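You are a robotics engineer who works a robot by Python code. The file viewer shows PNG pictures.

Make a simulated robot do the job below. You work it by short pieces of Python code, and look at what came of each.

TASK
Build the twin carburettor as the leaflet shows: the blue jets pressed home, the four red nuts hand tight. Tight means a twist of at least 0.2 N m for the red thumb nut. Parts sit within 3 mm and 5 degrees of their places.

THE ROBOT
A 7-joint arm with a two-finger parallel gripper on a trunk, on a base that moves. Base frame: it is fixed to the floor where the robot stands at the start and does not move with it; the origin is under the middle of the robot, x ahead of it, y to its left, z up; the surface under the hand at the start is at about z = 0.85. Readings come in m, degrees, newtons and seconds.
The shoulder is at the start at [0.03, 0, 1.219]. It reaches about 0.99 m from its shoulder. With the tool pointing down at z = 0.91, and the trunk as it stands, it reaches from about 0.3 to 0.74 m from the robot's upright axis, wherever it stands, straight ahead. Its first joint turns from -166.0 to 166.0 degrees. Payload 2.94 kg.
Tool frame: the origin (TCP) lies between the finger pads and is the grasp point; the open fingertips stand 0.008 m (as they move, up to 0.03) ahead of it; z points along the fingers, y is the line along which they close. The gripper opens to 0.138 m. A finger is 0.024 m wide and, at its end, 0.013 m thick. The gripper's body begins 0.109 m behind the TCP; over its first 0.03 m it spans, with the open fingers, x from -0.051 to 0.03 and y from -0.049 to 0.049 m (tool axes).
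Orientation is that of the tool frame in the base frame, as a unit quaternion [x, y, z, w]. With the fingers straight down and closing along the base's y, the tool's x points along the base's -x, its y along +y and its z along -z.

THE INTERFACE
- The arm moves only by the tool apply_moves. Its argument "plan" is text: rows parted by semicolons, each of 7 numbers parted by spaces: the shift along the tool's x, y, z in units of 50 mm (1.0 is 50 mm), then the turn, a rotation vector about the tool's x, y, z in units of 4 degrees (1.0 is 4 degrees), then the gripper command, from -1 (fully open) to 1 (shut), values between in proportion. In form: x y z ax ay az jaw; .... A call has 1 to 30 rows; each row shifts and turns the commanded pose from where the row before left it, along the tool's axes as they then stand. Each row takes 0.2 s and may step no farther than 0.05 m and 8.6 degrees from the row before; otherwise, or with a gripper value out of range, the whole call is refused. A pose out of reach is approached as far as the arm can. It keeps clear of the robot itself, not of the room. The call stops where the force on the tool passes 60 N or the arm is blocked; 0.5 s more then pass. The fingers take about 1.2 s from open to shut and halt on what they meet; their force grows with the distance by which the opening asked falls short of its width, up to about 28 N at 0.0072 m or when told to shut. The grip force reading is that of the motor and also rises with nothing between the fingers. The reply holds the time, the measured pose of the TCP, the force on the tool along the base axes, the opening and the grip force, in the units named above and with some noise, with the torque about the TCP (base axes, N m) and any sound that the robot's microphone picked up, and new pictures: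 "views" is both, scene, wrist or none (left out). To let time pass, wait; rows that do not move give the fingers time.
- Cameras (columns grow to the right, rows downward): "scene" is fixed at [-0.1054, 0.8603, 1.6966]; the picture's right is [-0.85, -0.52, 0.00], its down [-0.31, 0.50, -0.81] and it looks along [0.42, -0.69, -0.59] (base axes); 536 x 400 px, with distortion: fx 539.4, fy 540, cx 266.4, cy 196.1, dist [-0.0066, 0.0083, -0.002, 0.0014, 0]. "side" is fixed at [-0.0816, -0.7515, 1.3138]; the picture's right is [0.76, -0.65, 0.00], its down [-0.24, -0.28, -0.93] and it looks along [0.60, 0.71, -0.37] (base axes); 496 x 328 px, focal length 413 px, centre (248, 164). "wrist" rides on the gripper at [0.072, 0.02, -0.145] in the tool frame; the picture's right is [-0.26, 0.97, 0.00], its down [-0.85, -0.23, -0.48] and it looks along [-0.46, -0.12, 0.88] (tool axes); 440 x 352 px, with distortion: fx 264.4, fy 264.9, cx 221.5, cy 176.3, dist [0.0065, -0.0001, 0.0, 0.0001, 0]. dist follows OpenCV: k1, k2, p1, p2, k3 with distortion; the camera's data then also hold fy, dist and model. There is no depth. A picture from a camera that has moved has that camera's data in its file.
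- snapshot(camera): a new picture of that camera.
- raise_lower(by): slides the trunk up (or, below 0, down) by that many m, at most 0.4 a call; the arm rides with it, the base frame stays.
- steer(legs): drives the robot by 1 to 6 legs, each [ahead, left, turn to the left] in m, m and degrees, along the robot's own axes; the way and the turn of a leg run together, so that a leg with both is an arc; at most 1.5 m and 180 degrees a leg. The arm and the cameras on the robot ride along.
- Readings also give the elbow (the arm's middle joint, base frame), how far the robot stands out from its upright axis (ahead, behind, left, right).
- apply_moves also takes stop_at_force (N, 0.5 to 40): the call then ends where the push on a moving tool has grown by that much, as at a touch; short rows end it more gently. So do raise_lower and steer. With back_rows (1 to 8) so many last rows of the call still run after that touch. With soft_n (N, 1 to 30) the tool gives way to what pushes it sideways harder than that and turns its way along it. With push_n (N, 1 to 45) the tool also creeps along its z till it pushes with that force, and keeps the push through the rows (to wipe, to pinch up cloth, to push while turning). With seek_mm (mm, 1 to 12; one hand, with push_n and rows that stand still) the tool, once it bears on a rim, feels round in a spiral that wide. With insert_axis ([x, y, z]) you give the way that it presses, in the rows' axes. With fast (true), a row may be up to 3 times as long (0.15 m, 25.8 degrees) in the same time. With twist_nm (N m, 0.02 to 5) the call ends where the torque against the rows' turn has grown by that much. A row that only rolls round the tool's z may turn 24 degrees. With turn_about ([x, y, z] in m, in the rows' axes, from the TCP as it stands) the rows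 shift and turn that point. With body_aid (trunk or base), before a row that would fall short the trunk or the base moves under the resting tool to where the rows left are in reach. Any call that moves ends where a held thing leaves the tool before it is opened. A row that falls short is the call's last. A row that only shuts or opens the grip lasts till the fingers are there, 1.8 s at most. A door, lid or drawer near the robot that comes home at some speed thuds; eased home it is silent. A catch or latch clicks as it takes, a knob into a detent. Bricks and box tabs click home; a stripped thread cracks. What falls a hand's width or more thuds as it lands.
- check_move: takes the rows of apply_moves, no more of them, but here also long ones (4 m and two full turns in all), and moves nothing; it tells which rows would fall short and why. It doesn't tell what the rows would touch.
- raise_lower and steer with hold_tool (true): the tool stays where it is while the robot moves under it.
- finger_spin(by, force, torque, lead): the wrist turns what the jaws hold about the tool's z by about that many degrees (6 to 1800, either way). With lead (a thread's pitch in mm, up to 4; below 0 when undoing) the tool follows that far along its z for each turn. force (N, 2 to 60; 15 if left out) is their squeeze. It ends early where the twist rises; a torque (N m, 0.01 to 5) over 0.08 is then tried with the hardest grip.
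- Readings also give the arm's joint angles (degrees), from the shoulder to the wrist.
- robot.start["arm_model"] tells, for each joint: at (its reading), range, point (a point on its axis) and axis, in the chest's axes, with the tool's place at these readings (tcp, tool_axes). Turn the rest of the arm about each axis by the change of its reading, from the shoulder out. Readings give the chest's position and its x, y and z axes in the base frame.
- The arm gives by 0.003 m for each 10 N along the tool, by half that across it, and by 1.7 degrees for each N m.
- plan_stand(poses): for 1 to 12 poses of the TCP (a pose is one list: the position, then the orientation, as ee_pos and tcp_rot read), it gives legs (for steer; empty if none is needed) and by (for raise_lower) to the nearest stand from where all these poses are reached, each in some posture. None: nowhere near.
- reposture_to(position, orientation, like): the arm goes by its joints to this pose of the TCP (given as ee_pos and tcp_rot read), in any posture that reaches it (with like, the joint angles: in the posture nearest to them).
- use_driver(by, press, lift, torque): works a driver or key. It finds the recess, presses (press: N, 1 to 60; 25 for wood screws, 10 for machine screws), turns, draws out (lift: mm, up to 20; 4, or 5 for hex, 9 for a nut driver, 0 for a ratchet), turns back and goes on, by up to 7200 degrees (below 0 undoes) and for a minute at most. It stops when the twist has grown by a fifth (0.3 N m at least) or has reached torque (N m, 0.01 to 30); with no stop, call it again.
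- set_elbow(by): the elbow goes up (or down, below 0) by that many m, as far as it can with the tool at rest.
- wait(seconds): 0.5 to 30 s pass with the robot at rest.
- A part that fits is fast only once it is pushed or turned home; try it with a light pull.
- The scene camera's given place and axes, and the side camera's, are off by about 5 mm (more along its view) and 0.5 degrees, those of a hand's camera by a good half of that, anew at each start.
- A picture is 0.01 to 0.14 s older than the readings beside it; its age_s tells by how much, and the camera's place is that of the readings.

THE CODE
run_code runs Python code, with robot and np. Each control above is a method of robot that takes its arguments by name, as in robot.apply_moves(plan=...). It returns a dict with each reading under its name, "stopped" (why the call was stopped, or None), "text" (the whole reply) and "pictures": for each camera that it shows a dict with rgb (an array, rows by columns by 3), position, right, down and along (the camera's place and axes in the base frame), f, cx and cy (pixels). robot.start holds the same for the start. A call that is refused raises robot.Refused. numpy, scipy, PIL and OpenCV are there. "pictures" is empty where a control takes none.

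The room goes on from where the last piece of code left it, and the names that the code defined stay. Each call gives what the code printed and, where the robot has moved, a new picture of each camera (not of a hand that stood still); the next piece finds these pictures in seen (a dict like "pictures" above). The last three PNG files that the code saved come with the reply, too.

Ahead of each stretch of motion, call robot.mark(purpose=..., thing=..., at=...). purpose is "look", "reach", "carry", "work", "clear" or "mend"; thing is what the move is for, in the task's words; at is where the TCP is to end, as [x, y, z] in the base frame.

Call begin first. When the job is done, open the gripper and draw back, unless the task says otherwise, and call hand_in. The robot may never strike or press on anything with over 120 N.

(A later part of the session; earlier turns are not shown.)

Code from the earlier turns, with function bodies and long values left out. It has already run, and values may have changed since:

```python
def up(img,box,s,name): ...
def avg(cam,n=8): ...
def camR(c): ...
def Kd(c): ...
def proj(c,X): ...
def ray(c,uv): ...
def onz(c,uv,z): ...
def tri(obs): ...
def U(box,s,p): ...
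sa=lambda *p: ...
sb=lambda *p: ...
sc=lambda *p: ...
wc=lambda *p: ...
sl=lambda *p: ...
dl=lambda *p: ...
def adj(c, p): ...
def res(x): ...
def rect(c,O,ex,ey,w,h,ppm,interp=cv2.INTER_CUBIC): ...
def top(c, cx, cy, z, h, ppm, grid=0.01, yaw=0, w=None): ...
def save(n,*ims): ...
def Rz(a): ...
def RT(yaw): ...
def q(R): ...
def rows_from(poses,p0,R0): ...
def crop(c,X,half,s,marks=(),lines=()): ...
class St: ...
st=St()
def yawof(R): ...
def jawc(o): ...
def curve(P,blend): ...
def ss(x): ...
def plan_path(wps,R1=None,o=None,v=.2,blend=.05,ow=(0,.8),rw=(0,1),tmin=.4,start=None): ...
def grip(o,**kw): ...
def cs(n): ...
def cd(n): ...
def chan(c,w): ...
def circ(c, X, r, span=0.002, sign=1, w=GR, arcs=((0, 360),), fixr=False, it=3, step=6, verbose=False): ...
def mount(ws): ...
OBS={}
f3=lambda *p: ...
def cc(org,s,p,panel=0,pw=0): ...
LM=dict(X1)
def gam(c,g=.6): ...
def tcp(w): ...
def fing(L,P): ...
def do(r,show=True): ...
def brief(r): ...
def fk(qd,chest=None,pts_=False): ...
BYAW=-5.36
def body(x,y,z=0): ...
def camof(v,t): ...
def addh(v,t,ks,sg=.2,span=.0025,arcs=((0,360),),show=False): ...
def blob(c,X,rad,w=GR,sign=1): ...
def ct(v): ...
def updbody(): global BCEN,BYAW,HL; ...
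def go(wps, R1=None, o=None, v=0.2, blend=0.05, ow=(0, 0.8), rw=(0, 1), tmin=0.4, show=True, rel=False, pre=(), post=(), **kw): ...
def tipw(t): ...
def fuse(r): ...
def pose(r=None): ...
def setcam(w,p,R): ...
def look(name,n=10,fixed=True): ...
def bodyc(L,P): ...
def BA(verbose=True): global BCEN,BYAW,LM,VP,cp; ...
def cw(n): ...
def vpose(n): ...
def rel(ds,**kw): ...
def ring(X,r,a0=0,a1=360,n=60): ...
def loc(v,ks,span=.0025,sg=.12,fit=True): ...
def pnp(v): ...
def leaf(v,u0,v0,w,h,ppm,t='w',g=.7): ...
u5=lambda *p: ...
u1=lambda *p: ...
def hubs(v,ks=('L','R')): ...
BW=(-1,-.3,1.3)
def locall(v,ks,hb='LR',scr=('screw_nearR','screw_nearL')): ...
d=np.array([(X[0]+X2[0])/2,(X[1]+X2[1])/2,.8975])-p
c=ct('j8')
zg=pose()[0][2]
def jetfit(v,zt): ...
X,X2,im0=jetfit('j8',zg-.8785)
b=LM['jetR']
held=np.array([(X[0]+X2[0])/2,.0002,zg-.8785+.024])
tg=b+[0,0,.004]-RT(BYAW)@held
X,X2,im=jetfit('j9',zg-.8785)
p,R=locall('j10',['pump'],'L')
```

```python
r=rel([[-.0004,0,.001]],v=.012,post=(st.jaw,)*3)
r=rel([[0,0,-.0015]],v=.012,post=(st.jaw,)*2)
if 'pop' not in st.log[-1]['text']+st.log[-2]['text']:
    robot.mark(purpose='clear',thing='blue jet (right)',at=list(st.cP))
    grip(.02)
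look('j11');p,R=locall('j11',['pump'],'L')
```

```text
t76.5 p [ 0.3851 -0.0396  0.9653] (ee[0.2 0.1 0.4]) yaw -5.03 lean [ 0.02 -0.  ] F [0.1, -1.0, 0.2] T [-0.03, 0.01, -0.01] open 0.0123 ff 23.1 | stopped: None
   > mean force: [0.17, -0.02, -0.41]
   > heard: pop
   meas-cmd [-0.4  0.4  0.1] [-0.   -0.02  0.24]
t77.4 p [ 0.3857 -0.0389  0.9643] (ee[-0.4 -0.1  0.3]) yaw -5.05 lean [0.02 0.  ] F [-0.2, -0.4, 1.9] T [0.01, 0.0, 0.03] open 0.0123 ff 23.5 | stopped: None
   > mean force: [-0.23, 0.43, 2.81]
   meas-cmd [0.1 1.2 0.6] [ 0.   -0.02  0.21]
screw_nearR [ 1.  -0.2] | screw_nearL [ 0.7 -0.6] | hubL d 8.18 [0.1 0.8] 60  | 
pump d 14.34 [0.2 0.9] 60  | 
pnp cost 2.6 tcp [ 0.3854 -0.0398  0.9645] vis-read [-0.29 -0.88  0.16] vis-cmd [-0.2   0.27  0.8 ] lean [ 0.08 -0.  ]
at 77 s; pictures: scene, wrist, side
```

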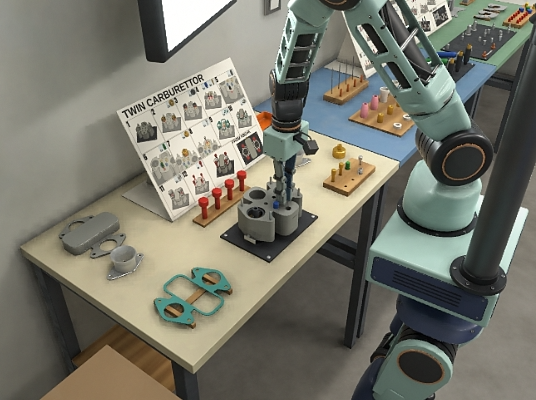

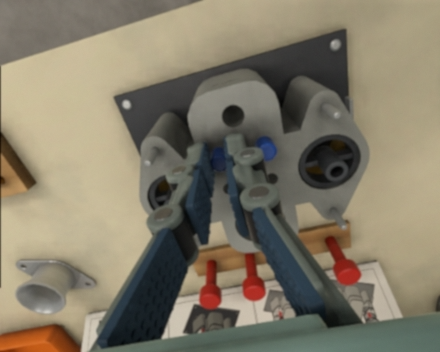

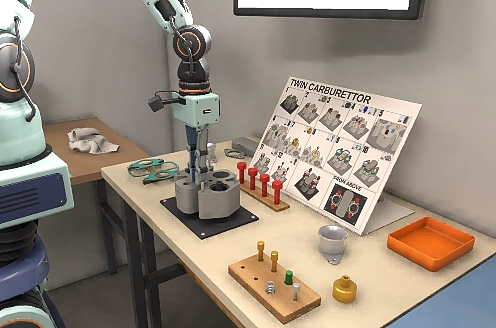

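```python
robot.mark(purpose='work',thing='press the blue jet home again (right)',at=[float(st.cP[0]),float(st.cP[1]),.9635])
r=rel([[0,0,.0065]],v=.02)
r=rel([[0,0,-.012]],v=.015,post=(st.jaw,)*3)
look('j12');p,R=locall('j12',['pump'],'L')
X,X2,im=jetfit('j12',.0165)
save('a',im,crop(cd('j12'),b+[0,0,.007],20,18,[b,b+[0,0,.014]]))
```

```text
t78.1 p [ 0.3855 -0.0395  0.97  ] (ee[-0.  -0.   0.5]) yaw -5.00 lean [ 0.02 -0.02] F [0.0, 0.5, 0.2] T [0.02, -0.01, -0.01] open 0.0123 ff 23.4 | stopped: None
   meas-cmd [-0.   0.6 -0.2] [-0.02 -0.02  0.27]
t80.4 p [ 0.385  -0.0397  0.9636] (ee[ 0.2  0.2 -0.2]) yaw -5.11 lean [ 0.16 -0.03] F [-1.7, 0.9, 17.1] T [-0.02, 0.03, -0.07] open 0.0123 ff 23.9 | stopped: None
   > mean force: [-1.79, 0.57, 17.07]
   > heard: snap
   meas-cmd [-0.6  0.4  5.4] [-0.03 -0.16  0.15]
screw_nearR [-0.  -0.5] | screw_nearL [ 0.1 -1.4] | hubL d 8.28 [-0.3  0.6] 60  | 
pump d 14.41 [-0.2  0.5] 60  | 
pnp cost 3.3 tcp [ 0.3853 -0.0402  0.9634] vis-read [ 0.26 -0.53 -0.2 ] vis-cmd [-0.33 -0.17  5.19] lean [0.26 0.  ]
circ [-0.0012 -0.0008  0.0165] d 12.00 n 24 rms 0.27
circ [-0.0014  0.0009  0.0305] d 12.00 n 37 rms 0.37
at 80 s; pictures: scene, wrist, side, a.png
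```

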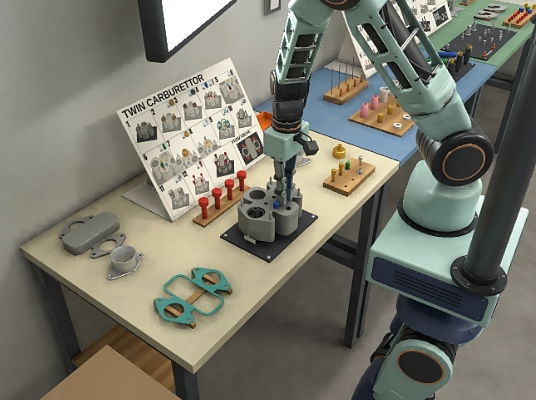

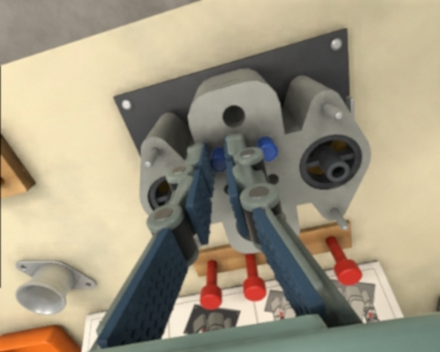

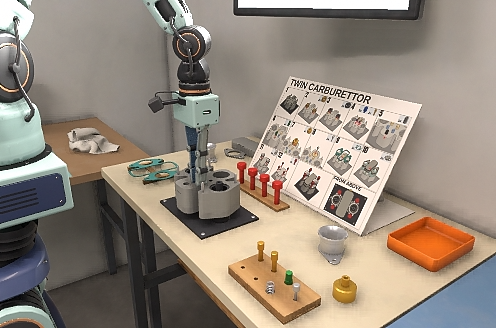

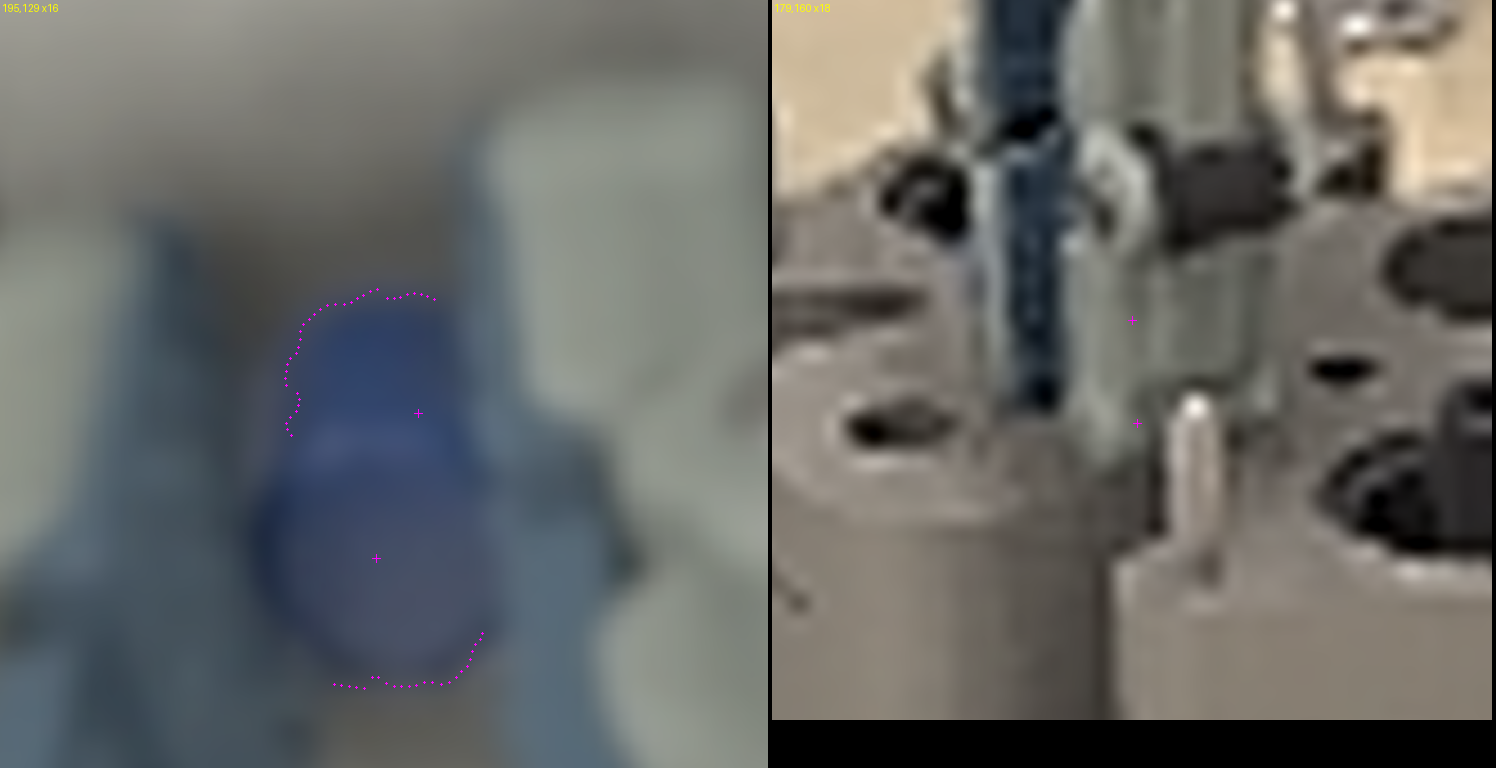

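```python
r=rel([[-.0003,0,.0064]],v=.015,post=(st.jaw,)*3)
```

```text
t81.9 p [ 0.3854 -0.0396  0.9634] (ee[-0.2  0.1  0. ]) yaw -5.13 lean [0.09 0.02] F [0.4, 0.0, -0.4] T [0.04, -0.04, -0.02] open 0.0123 ff 23.6 | stopped: None
   > mean force: [0.3, 0.62, -0.18]
   meas-cmd [ 0.1  0.4 -1.2] [ 0.02 -0.09  0.14]
at 82 s; pictures: scene, wrist, side
```

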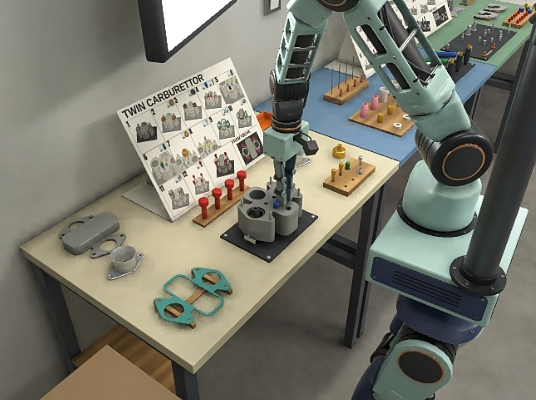

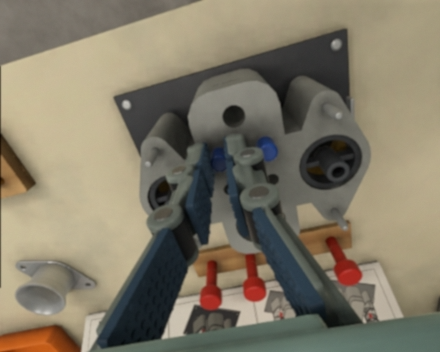

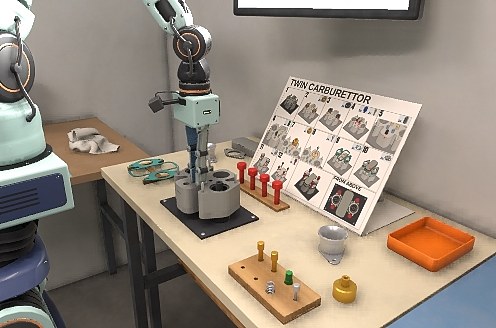

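```python
r=rel([[0,0,.0007]],v=.01,post=(st.jaw,)*3)
```

```text
t83.0 p [ 0.3858 -0.0405  0.9651] (ee[-0.5  0.8  0.4]) yaw -5.04 lean [ 0.01 -0.04] F [-0.7, 0.2, -0.7] T [0.03, 0.01, -0.01] open 0.0123 ff 23.6 | stopped: None
   > mean force: [-0.02, 0.05, -1.41]
   > heard: pop
   meas-cmd [ 0.5 -0.5 -0.2] [-0.04 -0.01  0.23]
at 83 s; pictures: scene, wrist, side
```

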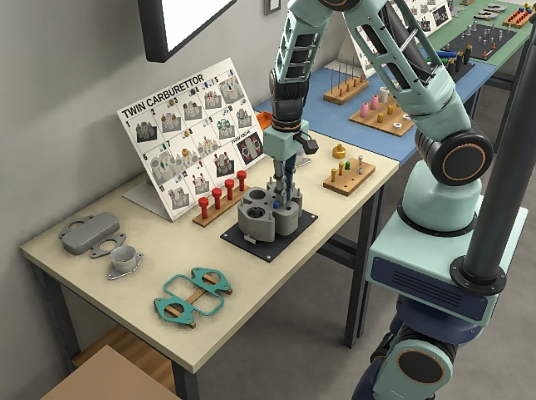

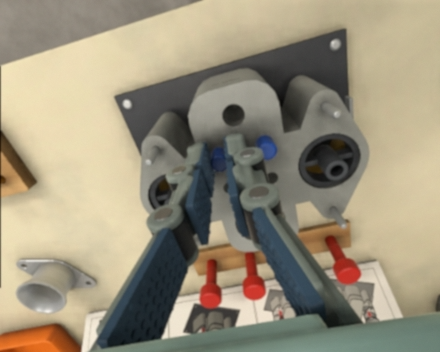

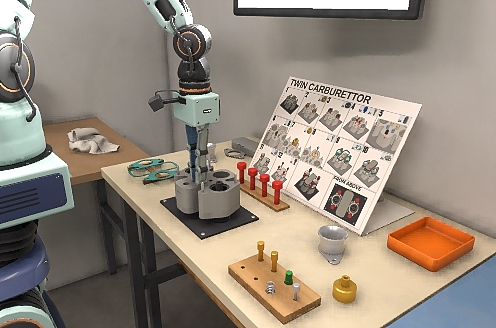

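```python
robot.mark(purpose='mend',thing='blue jet (right): grip it higher',at=[float(st.cP[0]),float(st.cP[1]),.968])
grip(.019)
rel([[0,0,.003]],v=.02)
grip(.003)
robot.mark(purpose='work',thing='press the blue jet home again (right)',at=[float(st.cP[0]),float(st.cP[1]),.9665])
r=rel([[0,0,.0055]],v=.02)
r=rel([[0,0,-.0112]],v=.015,post=(st.jaw,)*3)
look('j13');p,R=locall('j13',['pump'],'L')
```

```text
t83.8 p [ 0.3857 -0.0405  0.9651] (ee[-0.5  0.8  0.5]) yaw -5.04 lean [ 0.01 -0.04] F [-0.6, 0.1, -0.3] T [0.01, -0.01, -0.02] open 0.0194 ff 0.0 | stopped: None
   > mean force: [-0.05, 0.19, 0.04]
t84.5 p [ 0.3845 -0.0404  0.9685] (ee[0.7 0.7 0.1]) yaw -5.10 lean [ 0.04 -0.  ] F [0.1, 0.0, -0.6] T [0.01, 0.0, 0.03] open 0.0194 ff 0.1 | stopped: None
   meas-cmd [-0.8 -0.3  0.2] [-0.   -0.04  0.17]
t85.0 p [ 0.3846 -0.0403  0.9685] (ee[0.7 0.6 0.2]) yaw -5.10 lean [ 0.04 -0.  ] F [0.3, 0.8, 0.3] T [0.0, -0.01, 0.0] open 0.0125 ff 23.1 | stopped: None
   > mean force: [0.14, 0.24, -0.41]
t85.7 p [ 0.3855 -0.0407  0.9729] (ee[ 0.2  0.7 -0.5]) yaw -5.07 lean [ 0.06 -0.04] F [1.2, 0.1, -0.3] T [0.0, -0.02, 0.01] open 0.0125 ff 24.2 | stopped: None
   meas-cmd [ 0.2 -0.7 -0.9] [-0.04 -0.06  0.2 ]
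t88.0 p [ 0.3849 -0.04    0.9667] (ee[-0.   0.2  0.2]) yaw -5.22 lean [0.27 0.15] F [0.8, 2.5, 15.4] T [0.06, -0.03, -0.02] open 0.0125 ff 23.7 | stopped: None
   > mean force: [0.81, 1.91, 14.88]
   > heard: snap
   meas-cmd [-0.4  0.1  4.1] [ 0.15 -0.27  0.05]
screw_nearR [-0.  -0.7] | screw_nearL [-0.1 -1.2] | hubL d 8.29 [-0.5  0.2] 60  | 
pump d 14.36 [-0.4  0.4] 60  | 
pnp cost 2.0 tcp [ 0.3853 -0.0403  0.9669] vis-read [ 0.34 -0.37  0.19] vis-cmd [-0.01 -0.29  4.27] lean [0.37 0.17]
at 88 s; pictures: scene, wrist, side
```

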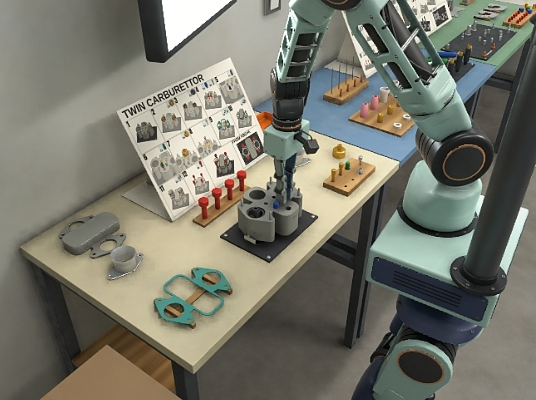

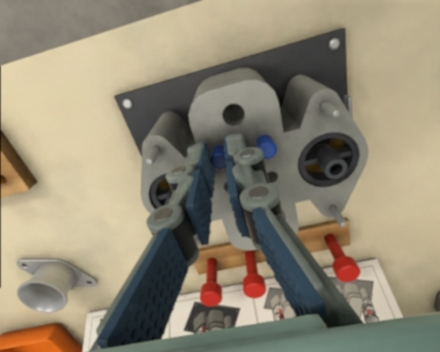

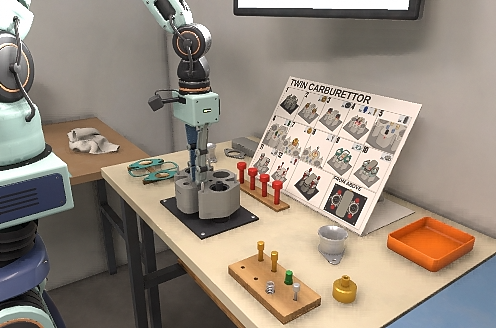

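```python
r=rel([[0,0,.0048]],v=.015,post=(st.jaw,)*3)
```

```text
t89.1 p [ 0.3852 -0.0396  0.9665] (ee[-0.2 -0.1  0.4]) yaw -5.15 lean [0.14 0.03] F [0.1, -0.3, -0.6] T [0.04, -0.02, -0.06] open 0.0125 ff 23.5 | stopped: None
   > mean force: [0.71, 0.25, -0.52]
   meas-cmd [-0.1  0.4 -0.9] [ 0.03 -0.14  0.12]
at 89 s; pictures: scene, wrist, side
```

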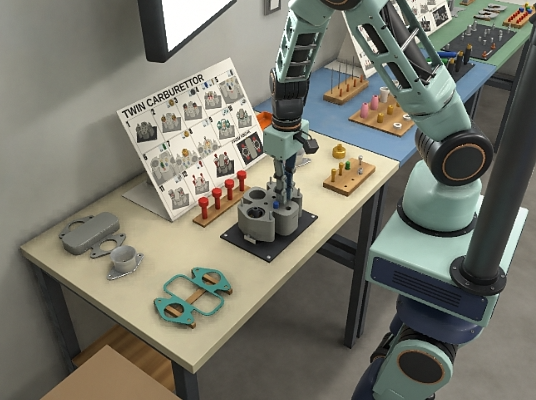

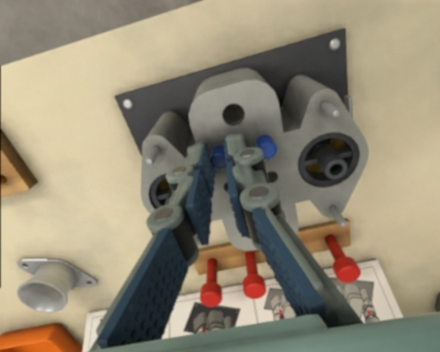

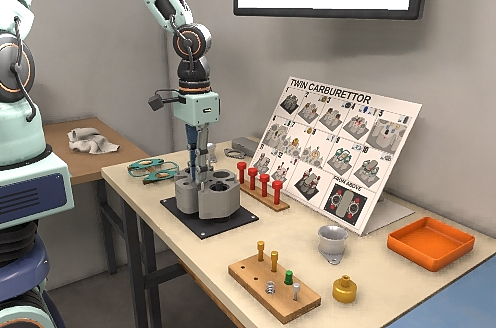

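```python
r=rel([[0,0,.0006]],v=.01,post=(st.jaw,)*3)
if 'pop' not in r['text']:
    r=rel([[0,0,-.0014]],v=.01,post=(st.jaw,)*2)
```

```text
t90.2 p [ 0.3852 -0.0396  0.9666] (ee[-0.2 -0.1  0.4]) yaw -5.14 lean [0.06 0.03] F [-0.2, -1.3, -3.0] T [0.01, -0.03, -0.07] open 0.0125 ff 24.1 | stopped: None
   > mean force: [0.27, 0.13, -3.27]
   meas-cmd [-0.1  0.4 -1.4] [ 0.03 -0.06  0.13]
t91.1 p [ 0.3852 -0.0395  0.9665] (ee[-0.2 -0.1  0.4]) yaw -5.15 lean [ 0.16 -0.08] F [0.8, -1.9, 1.7] T [-0.05, -0.02, -0.03] open 0.0125 ff 23.3 | stopped: None
   > mean force: [0.37, -1.34, 2.75]
   meas-cmd [-0.1  0.5 -0.1] [-0.08 -0.16  0.12]
at 91 s; pictures: scene, wrist, side
```

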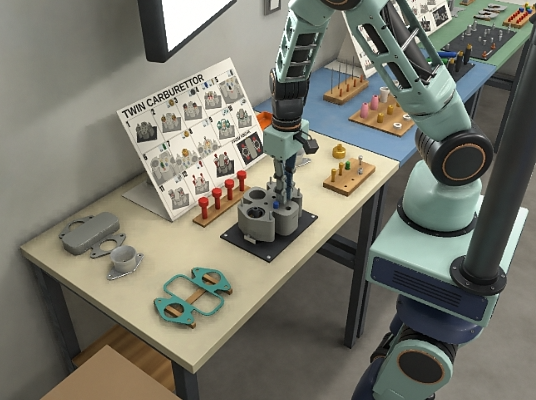

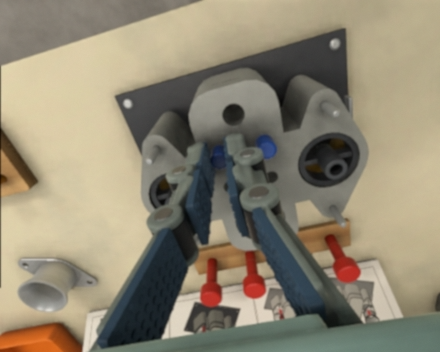

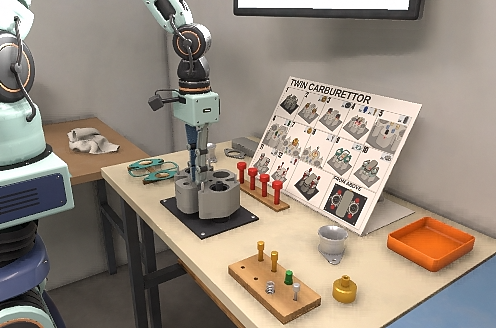

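```python
robot.mark(purpose='clear',thing='blue jet (right)',at=list(st.cP))
grip(.0195)
b=LM['jetL'];p=st.cP
robot.mark(purpose='mend',thing='blue jet (left): press it home again',at=[b[0],b[1],.9685])
go([[p[0],p[1],.992],[b[0],b[1],.992],[b[0],b[1],.982]],v=.08,blend=.008)
look('j14');p,R=locall('j14',['pump'])
d=np.array([b[0],b[1],.9688])-p;print(d)
save('a',crop(cw('j14'),b+[0,0,.014],45,8,[b+[0,0,.0155],LM['jetR']+[0,0,.014]]))
```

```text
t91.7 p [ 0.385  -0.0393  0.9657] (ee[ 0.1 -0.2 -0.3]) yaw -5.12 lean [ 0.12 -0.12] F [0.0, -0.4, 0.9] T [-0.01, -0.03, 0.01] open 0.0192 ff 0.0 | stopped: None
   > mean force: [0.22, -1.05, 1.24]
t93.7 p [ 0.3889 -0.0097  0.9802] (ee[-0.1  0.2  0.1]) yaw -5.22 lean [ 0.13 -0.17] F [0.4, 0.6, -0.2] T [0.02, 0.02, 0.0] open 0.0192 ff 0.0 | stopped: None
   meas-cmd [-0.5 -1.2 -1.8] [-0.17 -0.13  0.05]
screw_nearR [-0.4  0. ] | screw_nearL [-1.1  0.5] | hubL d 8.18 [-0.3 -0.8] 60  | hubR d 7.89 [-0.2 -0.3] 60  | 
pump d 14.11 [ 0.  -0.5] 60  | 
pnp cost 1.7 tcp [ 0.3887 -0.0091  0.9809] vis-read [-0.19  0.61  0.66] vis-cmd [-0.73 -0.57 -1.1 ] lean [ 0.16 -0.1 ]
[ 0.0007  0.0006 -0.0121]
at 94 s; pictures: scene, wrist, side, a.png
```

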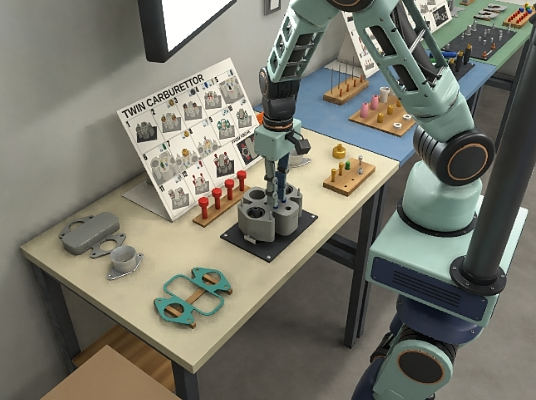

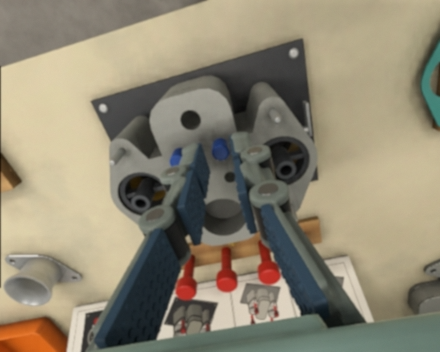

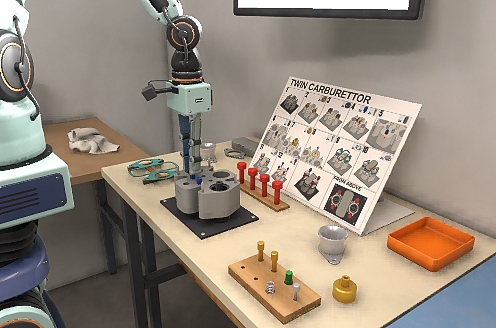

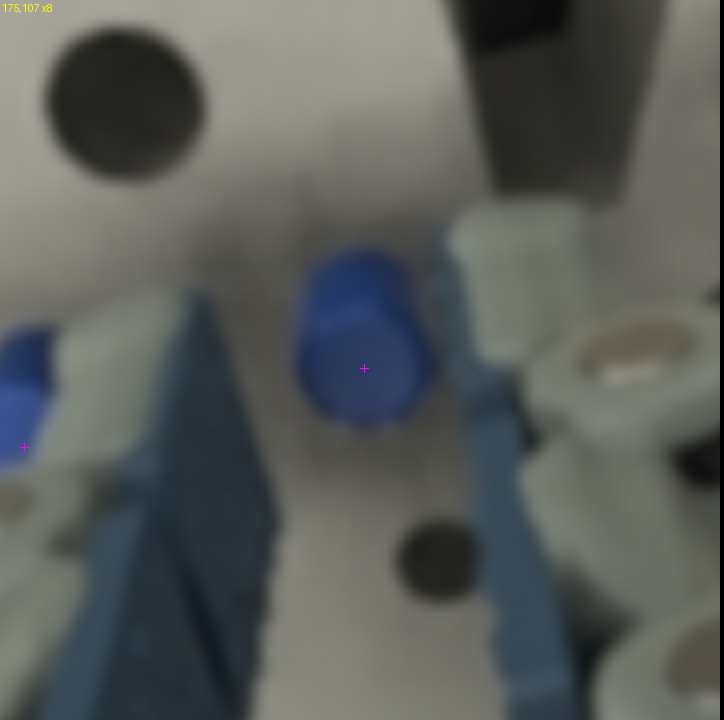

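```python
rel([[.0005,.0003,-.006],[.0005,.0003,-.012]],v=.04,blend=.002)
grip(.003)
robot.mark(purpose='work',thing='press the blue jet home again (left)',at=[float(st.cP[0]),float(st.cP[1]),.967])
r=rel([[0,0,.0055]],v=.02)
r=rel([[0,0,-.0112]],v=.015,post=(st.jaw,)*3)
look('j15');p,R=locall('j15',['pump'])
```

```text
t94.5 p [ 0.3902 -0.0083  0.9673] (ee[-0.1  0.5  0.7]) yaw -5.19 lean [ 0.09 -0.15] F [0.5, 0.3, -0.4] T [0.01, 0.02, -0.02] open 0.0192 ff 0.0 | stopped: None
   meas-cmd [ 0.2 -0.1 -2.7] [-0.15 -0.09  0.08]
t95.3 p [ 0.3901 -0.0083  0.9674] (ee[-0.2  0.5  0.6]) yaw -5.19 lean [ 0.09 -0.15] F [0.2, -0.1, -0.5] T [0.02, 0.03, -0.01] open 0.0129 ff 24.9 | stopped: None
   > mean force: [-0.13, 0.04, -0.01]
t96.0 p [ 0.3907 -0.0082  0.9741] (ee[-0.4 -0.1 -0.2]) yaw -5.17 lean [ 0.17 -0.03] F [0.1, 0.1, 0.0] T [-0.01, 0.03, -0.01] open 0.0129 ff 24.3 | stopped: None
   meas-cmd [ 0.7 -0.  -1.4] [-0.03 -0.17  0.1 ]
t98.3 p [ 0.3903 -0.0081  0.967 ] (ee[0.7 0.6 0.4]) yaw -5.22 lean [ 0.21 -0.  ] F [-1.1, 1.0, 12.0] T [0.01, 0.05, 0.01] open 0.0129 ff 24.8 | stopped: None
   > mean force: [-0.88, 0.06, 12.24]
   > heard: snap
   meas-cmd [0.4 0.1 2.7] [-0.   -0.21  0.05]
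screw_nearR [0.6 0. ] | screw_nearL [0.4 0.1] | hubL d 8.29 [0.1 0.4] 60  | hubR d 7.91 [0.3 0.7] 60  | 
pump d 14.21 [0.4 0.5] 60  | 
pnp cost 1.5 tcp [ 0.3899 -0.0085  0.9673] vis-read [-0.46 -0.42  0.35] vis-cmd [-0.1  -0.32  3.01] lean [ 0.24 -0.01]
at 98 s; pictures: scene, wrist, side
```

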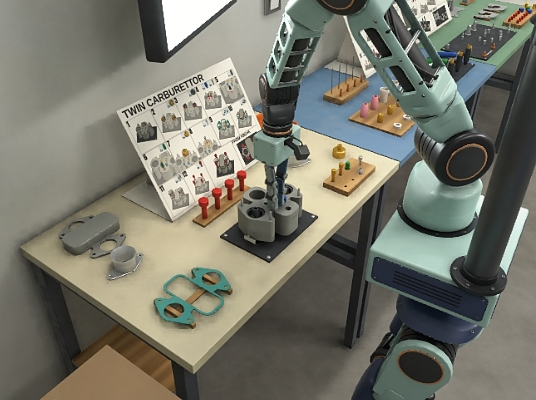

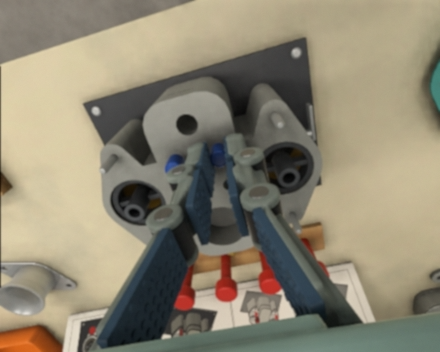

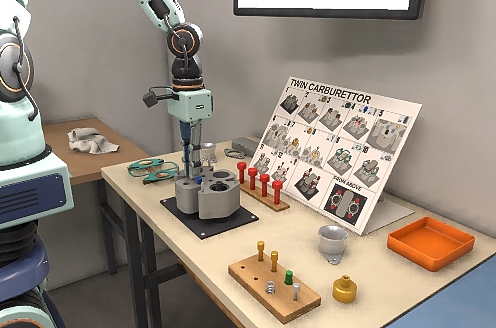

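```python
r=rel([[0,0,.004]],v=.015,post=(st.jaw,)*3)
if 'pop' not in r['text']:
    r=rel([[0,0,-.0012]],v=.01,post=(st.jaw,)*2)
    if 'pop' not in r['text']:
        robot.mark(purpose='clear',thing='blue jet (left)',at=list(st.cP))
        grip(.0195)
```

```text
t99.4 p [ 0.3902 -0.0084  0.9672] (ee[0.8 1.  0.2]) yaw -5.26 lean [ 0.22 -0.17] F [1.3, -1.5, 1.3] T [-0.03, -0.04, 0.0] open 0.0129 ff 25.4 | stopped: None
   > mean force: [1.73, -2.03, 0.48]
   meas-cmd [ 0.2 -0.2 -1.1] [-0.17 -0.22  0.01]
t100.3 p [ 0.3902 -0.0084  0.9672] (ee[0.8 1.  0.2]) yaw -5.26 lean [ 0.23 -0.17] F [0.9, -2.1, 3.5] T [-0.05, -0.01, 0.02] open 0.0129 ff 25.1 | stopped: None
   > mean force: [1.34, -1.92, 3.54]
   meas-cmd [ 0.2 -0.2  0.1] [-0.17 -0.23  0.01]
t101.3 p [ 0.3901 -0.0084  0.9672] (ee[0.8 1.  0.2]) yaw -5.25 lean [ 0.12 -0.12] F [-0.1, 0.0, -0.6] T [0.0, 0.0, 0.03] open 0.0192 ff 0.0 | stopped: None
   > mean force: [0.38, -0.18, 0.13]
at 101 s; pictures: scene, wrist, side
```

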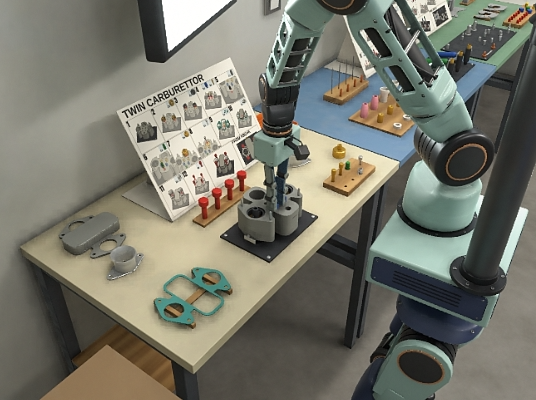

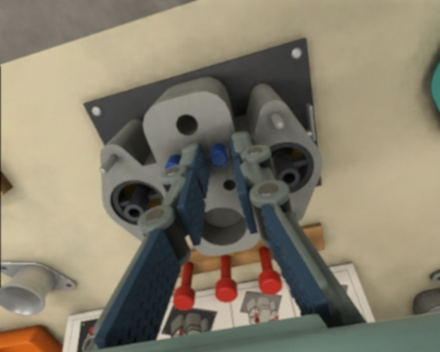

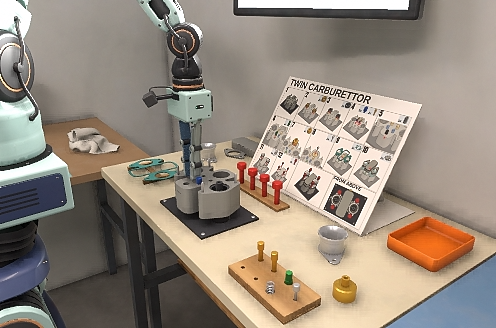

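```python
robot.mark(purpose='work',thing='blue jet (left): light pull',at=list(st.cP))
grip(.003)
r=rel([[0,0,.002]],v=.012,post=(st.jaw,)*3)
```

```text
t101.9 p [ 0.3901 -0.0084  0.9671] (ee[0.8 1.  0.2]) yaw -5.25 lean [ 0.12 -0.12] F [0.5, 1.2, 0.1] T [-0.02, -0.02, -0.02] open 0.0129 ff 23.2 | stopped: None
   > mean force: [0.18, -0.28, -0.07]
t103.5 p [ 0.3903 -0.0077  0.9672] (ee[0.7 0.3 0.1]) yaw -5.23 lean [ 0.05 -0.14] F [0.7, 0.7, -3.6] T [0.0, 0.0, 0.02] open 0.0129 ff 23.9 | stopped: None
   > mean force: [0.02, -0.04, -0.43]
   meas-cmd [ 0.4  0.5 -1.9] [-0.14 -0.05  0.03]
at 104 s; pictures: scene, wrist, side
```

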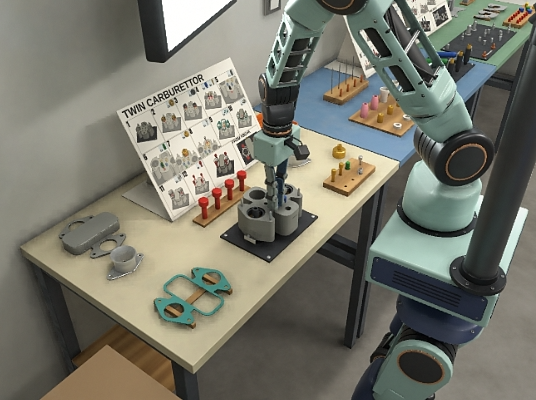

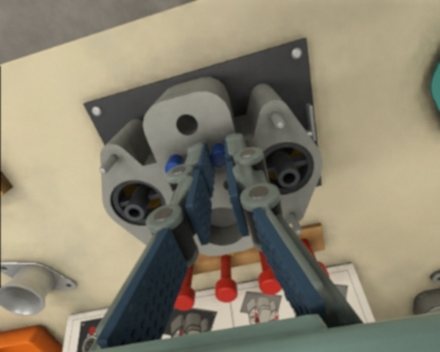

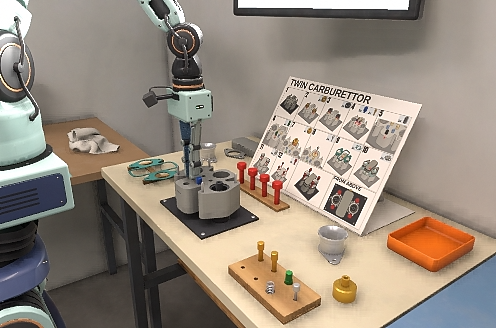

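```python
r=rel([[0,0,-.0018]],v=.012,post=(st.jaw,)*2)
ok='pop' not in r['text']
if ok:
    robot.mark(purpose='clear',thing='blue jet (left)',at=list(st.cP))
    ok='pop' not in grip(.0195)['text']
if ok:
    t=LM['tube1'];p=st.cP
    robot.mark(purpose='reach',thing='brass tube',at=[t[0],t[1],.922])
    go([[p[0],p[1],1.018],[t[0],t[1],1.01],[t[0],t[1],.944]],BYAW,.026,blend=[.035,.06],ow=(.3,.8))
    look('t1');c=cw('t1')
    YW=(.5,.8,-1.3)
    save('a',crop(c,t,30,12,[t],[ring(t,.006,n=24),ring([t[0],t[1],.8645],.0045,n=24)]),crop(cd('t1'),LM['jetL']+[0,-.016,.007],20,18,[LM[k]+[0,0,z] for k in('jetL','jetR') for z in(0,.014)]))
```

```text
t104.9 p [ 0.3903 -0.0078  0.9672] (ee[0.6 0.4 0.1]) yaw -5.25 lean [ 0.15 -0.07] F [-0.5, -0.4, 3.5] T [0.01, 0.0, 0.01] open 0.0129 ff 23.7 | stopped: None
   > mean force: [-0.37, 0.09, 0.29]
   meas-cmd [ 0.3  0.4 -0.1] [-0.07 -0.15  0.02]
t105.5 p [ 0.3899 -0.0079  0.9665] (ee[-0.1  0.5 -0.1]) yaw -5.21 lean [ 0.12 -0.05] F [0.1, -0.7, 0.0] T [-0.02, 0.0, 0.02] open 0.019 ff 0.0 | stopped: None
   > mean force: [-0.23, 0.29, 1.29]
t108.4 p [ 0.3612 -0.2735  0.942 ] (ee[ 0.3  1.  -0.3]) yaw -5.09 lean [0.03 0.12] F [0.3, 0.1, -0.7] T [0.01, -0.02, -0.01] open 0.0258 ff 0.1 | stopped: None
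   meas-cmd [-0.3 -0.5 -2. ] [ 0.12 -0.03  0.18]
at 108 s; pictures: scene, wrist, side, a.png
```

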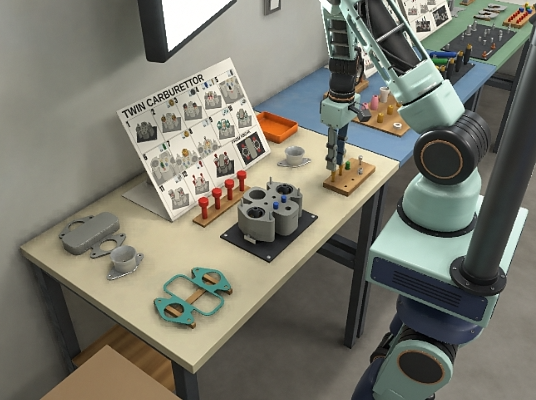

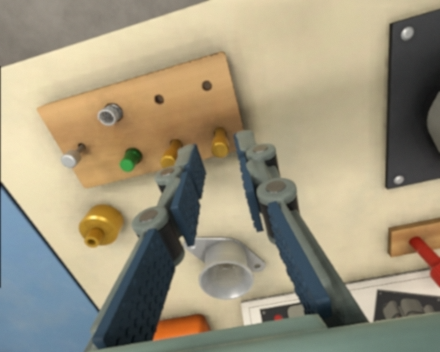

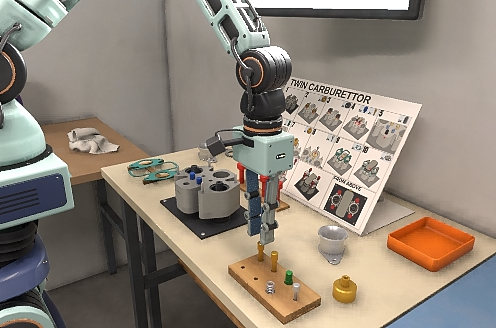

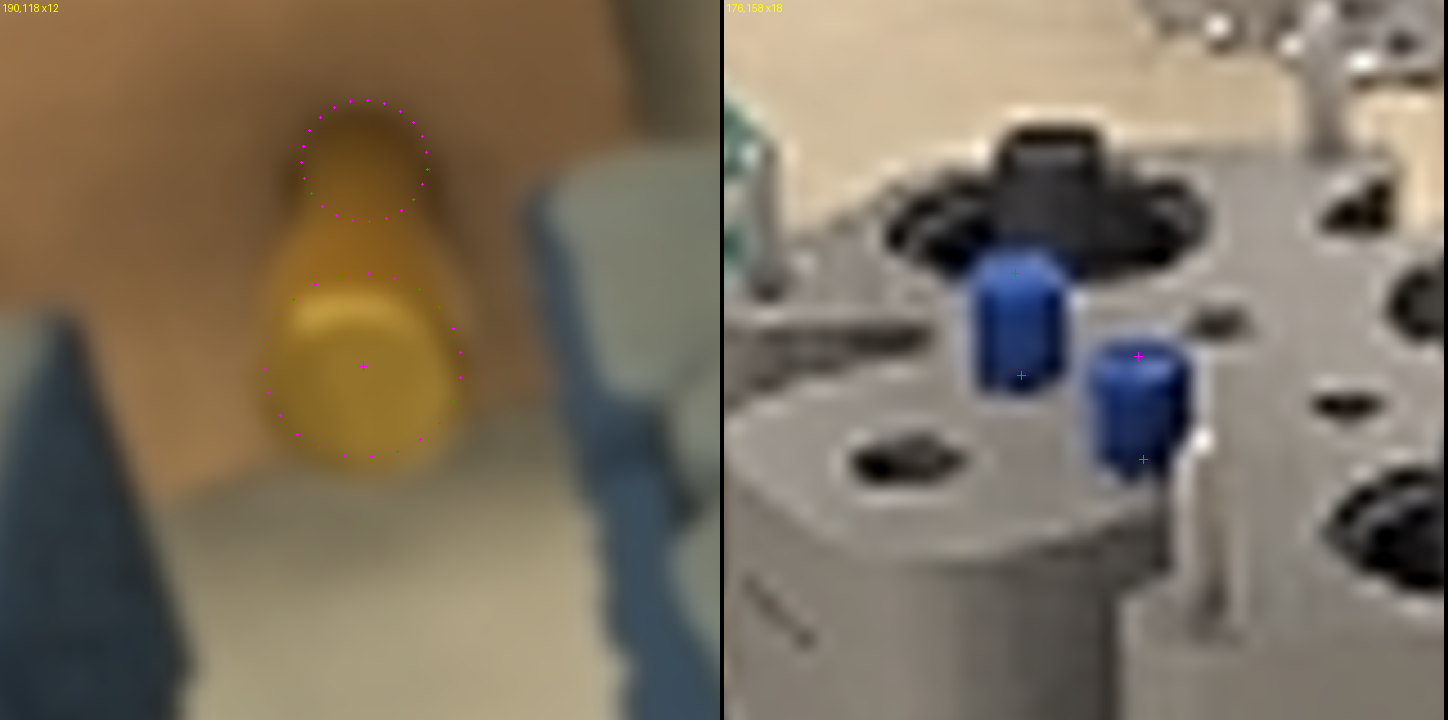

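```python
c=cw('t1')
X,r_,E=circ(c,t+[.001,0,0],.006,.002,-1,YW,arcs=((-80,80),),verbose=True)
p,R=vpose('t1');d=np.array([X[0],X[1],.9225])-p;print(d)
rel([[d[0],d[1]*.7,d[2]/2],[d[0],d[1]*.7,d[2]]],v=.06,blend=.005)
grip(.007)
look('t2');zg=pose()[0][2]
b=LM['tubeL'];held=np.array([0,0,zg-.851]);tg=b+[0,0,.005]-RT(BYAW)@held;p=st.cP
robot.mark(purpose='carry',thing='brass tube to the left tube hole',at=[b[0],b[1],.968])
go([[p[0],p[1],.96],[p[0]+.005,p[1]+.02,1.045],[tg[0],tg[1],1.045],tg],BYAW,blend=[.01,.06,.025])
look('t3');p,R=locall('t3',['pump'])
c=ct('t3');zs=[zg-.9023,zg-.8883,zg-.86,zg-.855,zg-.851]
save('a',crop(gam(c,.7),np.array([0,0,.045]),30,14,[[0,0,z] for z in zs]),crop(cd('t3'),b+[0,0,.02],22,18,[p+R@[0,0,z] for z in zs]+[b]))
save('b',crop(cs('t3'),b+[0,0,.02],22,18,[p+R@[0,0,z] for z in zs]+[b]))
```

```text
circ [ 0.3627 -0.2732  0.9023] d 11.64 n 27 rms 0.14
[ 0.0015  0.0003 -0.0195]
t109.3 p [ 0.3615 -0.2728  0.9235] (ee[-0.1  0.2  0.5]) yaw -5.08 lean [-0.03  0.12] F [-0.2, 0.0, -0.2] T [0.01, -0.01, -0.02] open 0.0253 ff 0.1 | stopped: None
   meas-cmd [-1.6 -0.  -1. ] [0.12 0.03 0.19]
t110.3 p [ 0.3615 -0.2727  0.9235] (ee[-0.1  0.2  0.5]) yaw -5.08 lean [-0.02  0.13] F [0.3, 0.3, 0.7] T [0.0, -0.02, -0.02] open 0.0131 ff 15.7 | stopped: None
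   > mean force: [-0.11, 0.01, 0.25]
t113.6 p [ 0.4183 -0.0123  1.0101] (ee[0.1 0.4 0.7]) yaw -5.12 lean [0.1  0.11] F [0.3, 0.0, 0.6] T [-0.01, -0.02, 0.0] open 0.0131 ff 16.9 | stopped: None
   meas-cmd [ 0.  -1.1 -0.8] [ 0.11 -0.1   0.15]
screw_nearR [-0.3  1.1] | screw_nearL [-0.6  1.1] | hubL d 8.38 [ 0.6 -0.7] 60  | hubR d 7.92 [ 0.6 -0.7] 60  | 
pump d 14.13 [ 0.7 -0.6] 60  | 
pnp cost 1.1 tcp [ 0.4178 -0.0117  1.0101] vis-read [-0.57  0.59  0.01] vis-cmd [-0.57 -0.53 -0.82] lean [0.05 0.16]
at 114 s; pictures: scene, wrist, side, a.png, b.png
```

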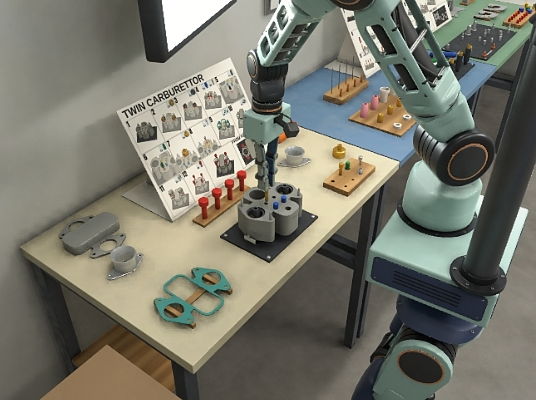

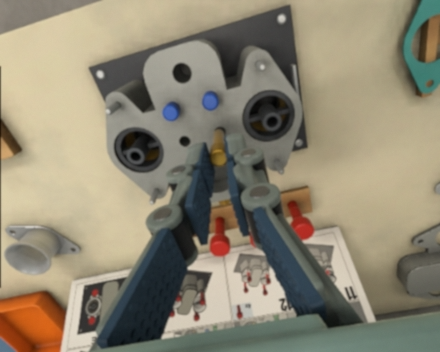

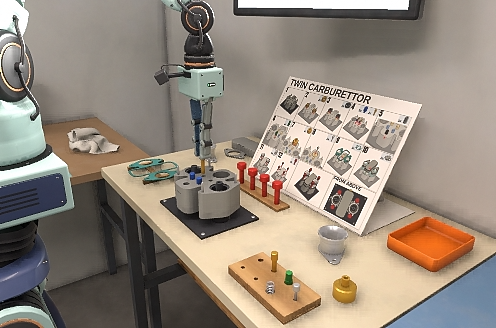

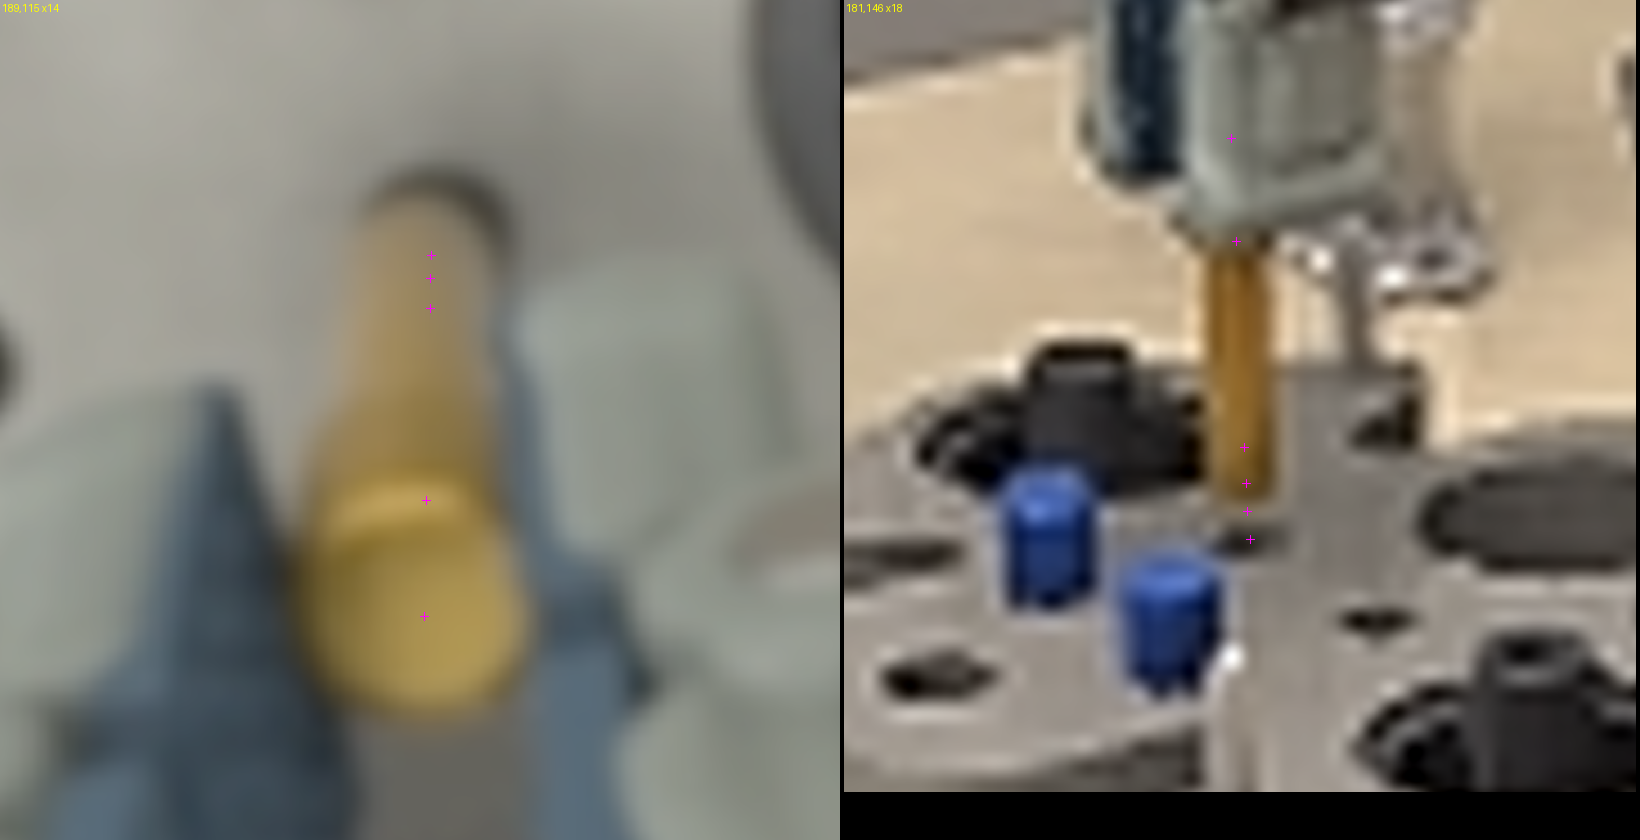

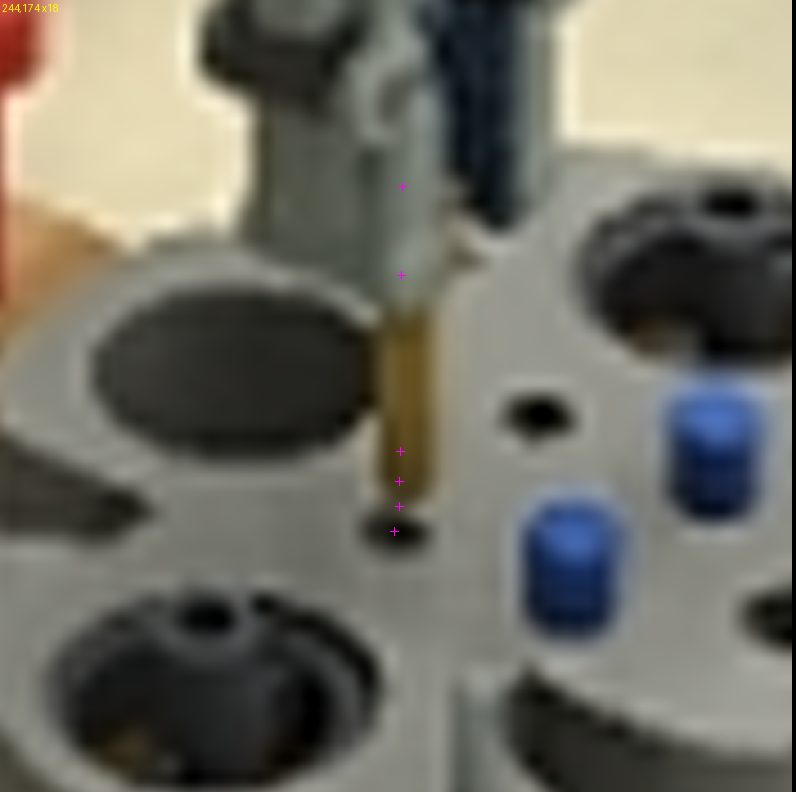

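```python
r=rel([[.0013,.0001,-.004],[.0013,.0001,-.0415]],v=.025,blend=.002,stop_at_force=5)
look('t4');p,R=locall('t4',['pump'])
save('a',crop(gam(ct('t4'),.7),np.array([0,0,.035]),30,12),crop(cd('t4'),b+[0,0,.01],20,18))
```

```text
t116.4 p [ 0.4192 -0.0103  0.9692] (ee[-0.4  0.9 -0.2]) yaw -5.11 lean [0.02 0.15] F [0.9, 0.3, -0.5] T [-0.02, 0.02, -0.02] open 0.0131 ff 16.1 | stopped: None
   meas-cmd [-0.4  0.7 -0.2] [ 0.15 -0.02  0.16]
screw_nearR [ 0.2 -0.1] | screw_nearL [ 0.3 -0.2] | hubL d 8.40 [0.  0.1] 60  | hubR d 8.05 [0.  0.2] 60  | 
pump d 14.30 [0.  0.2] 60  | 
pnp cost 0.3 tcp [ 0.4192 -0.0104  0.9693] vis-read [-0.02 -0.15  0.02] vis-cmd [-0.47  0.6  -0.2 ] lean [0.04 0.13]
at 116 s; pictures: scene, wrist, side, a.png
```

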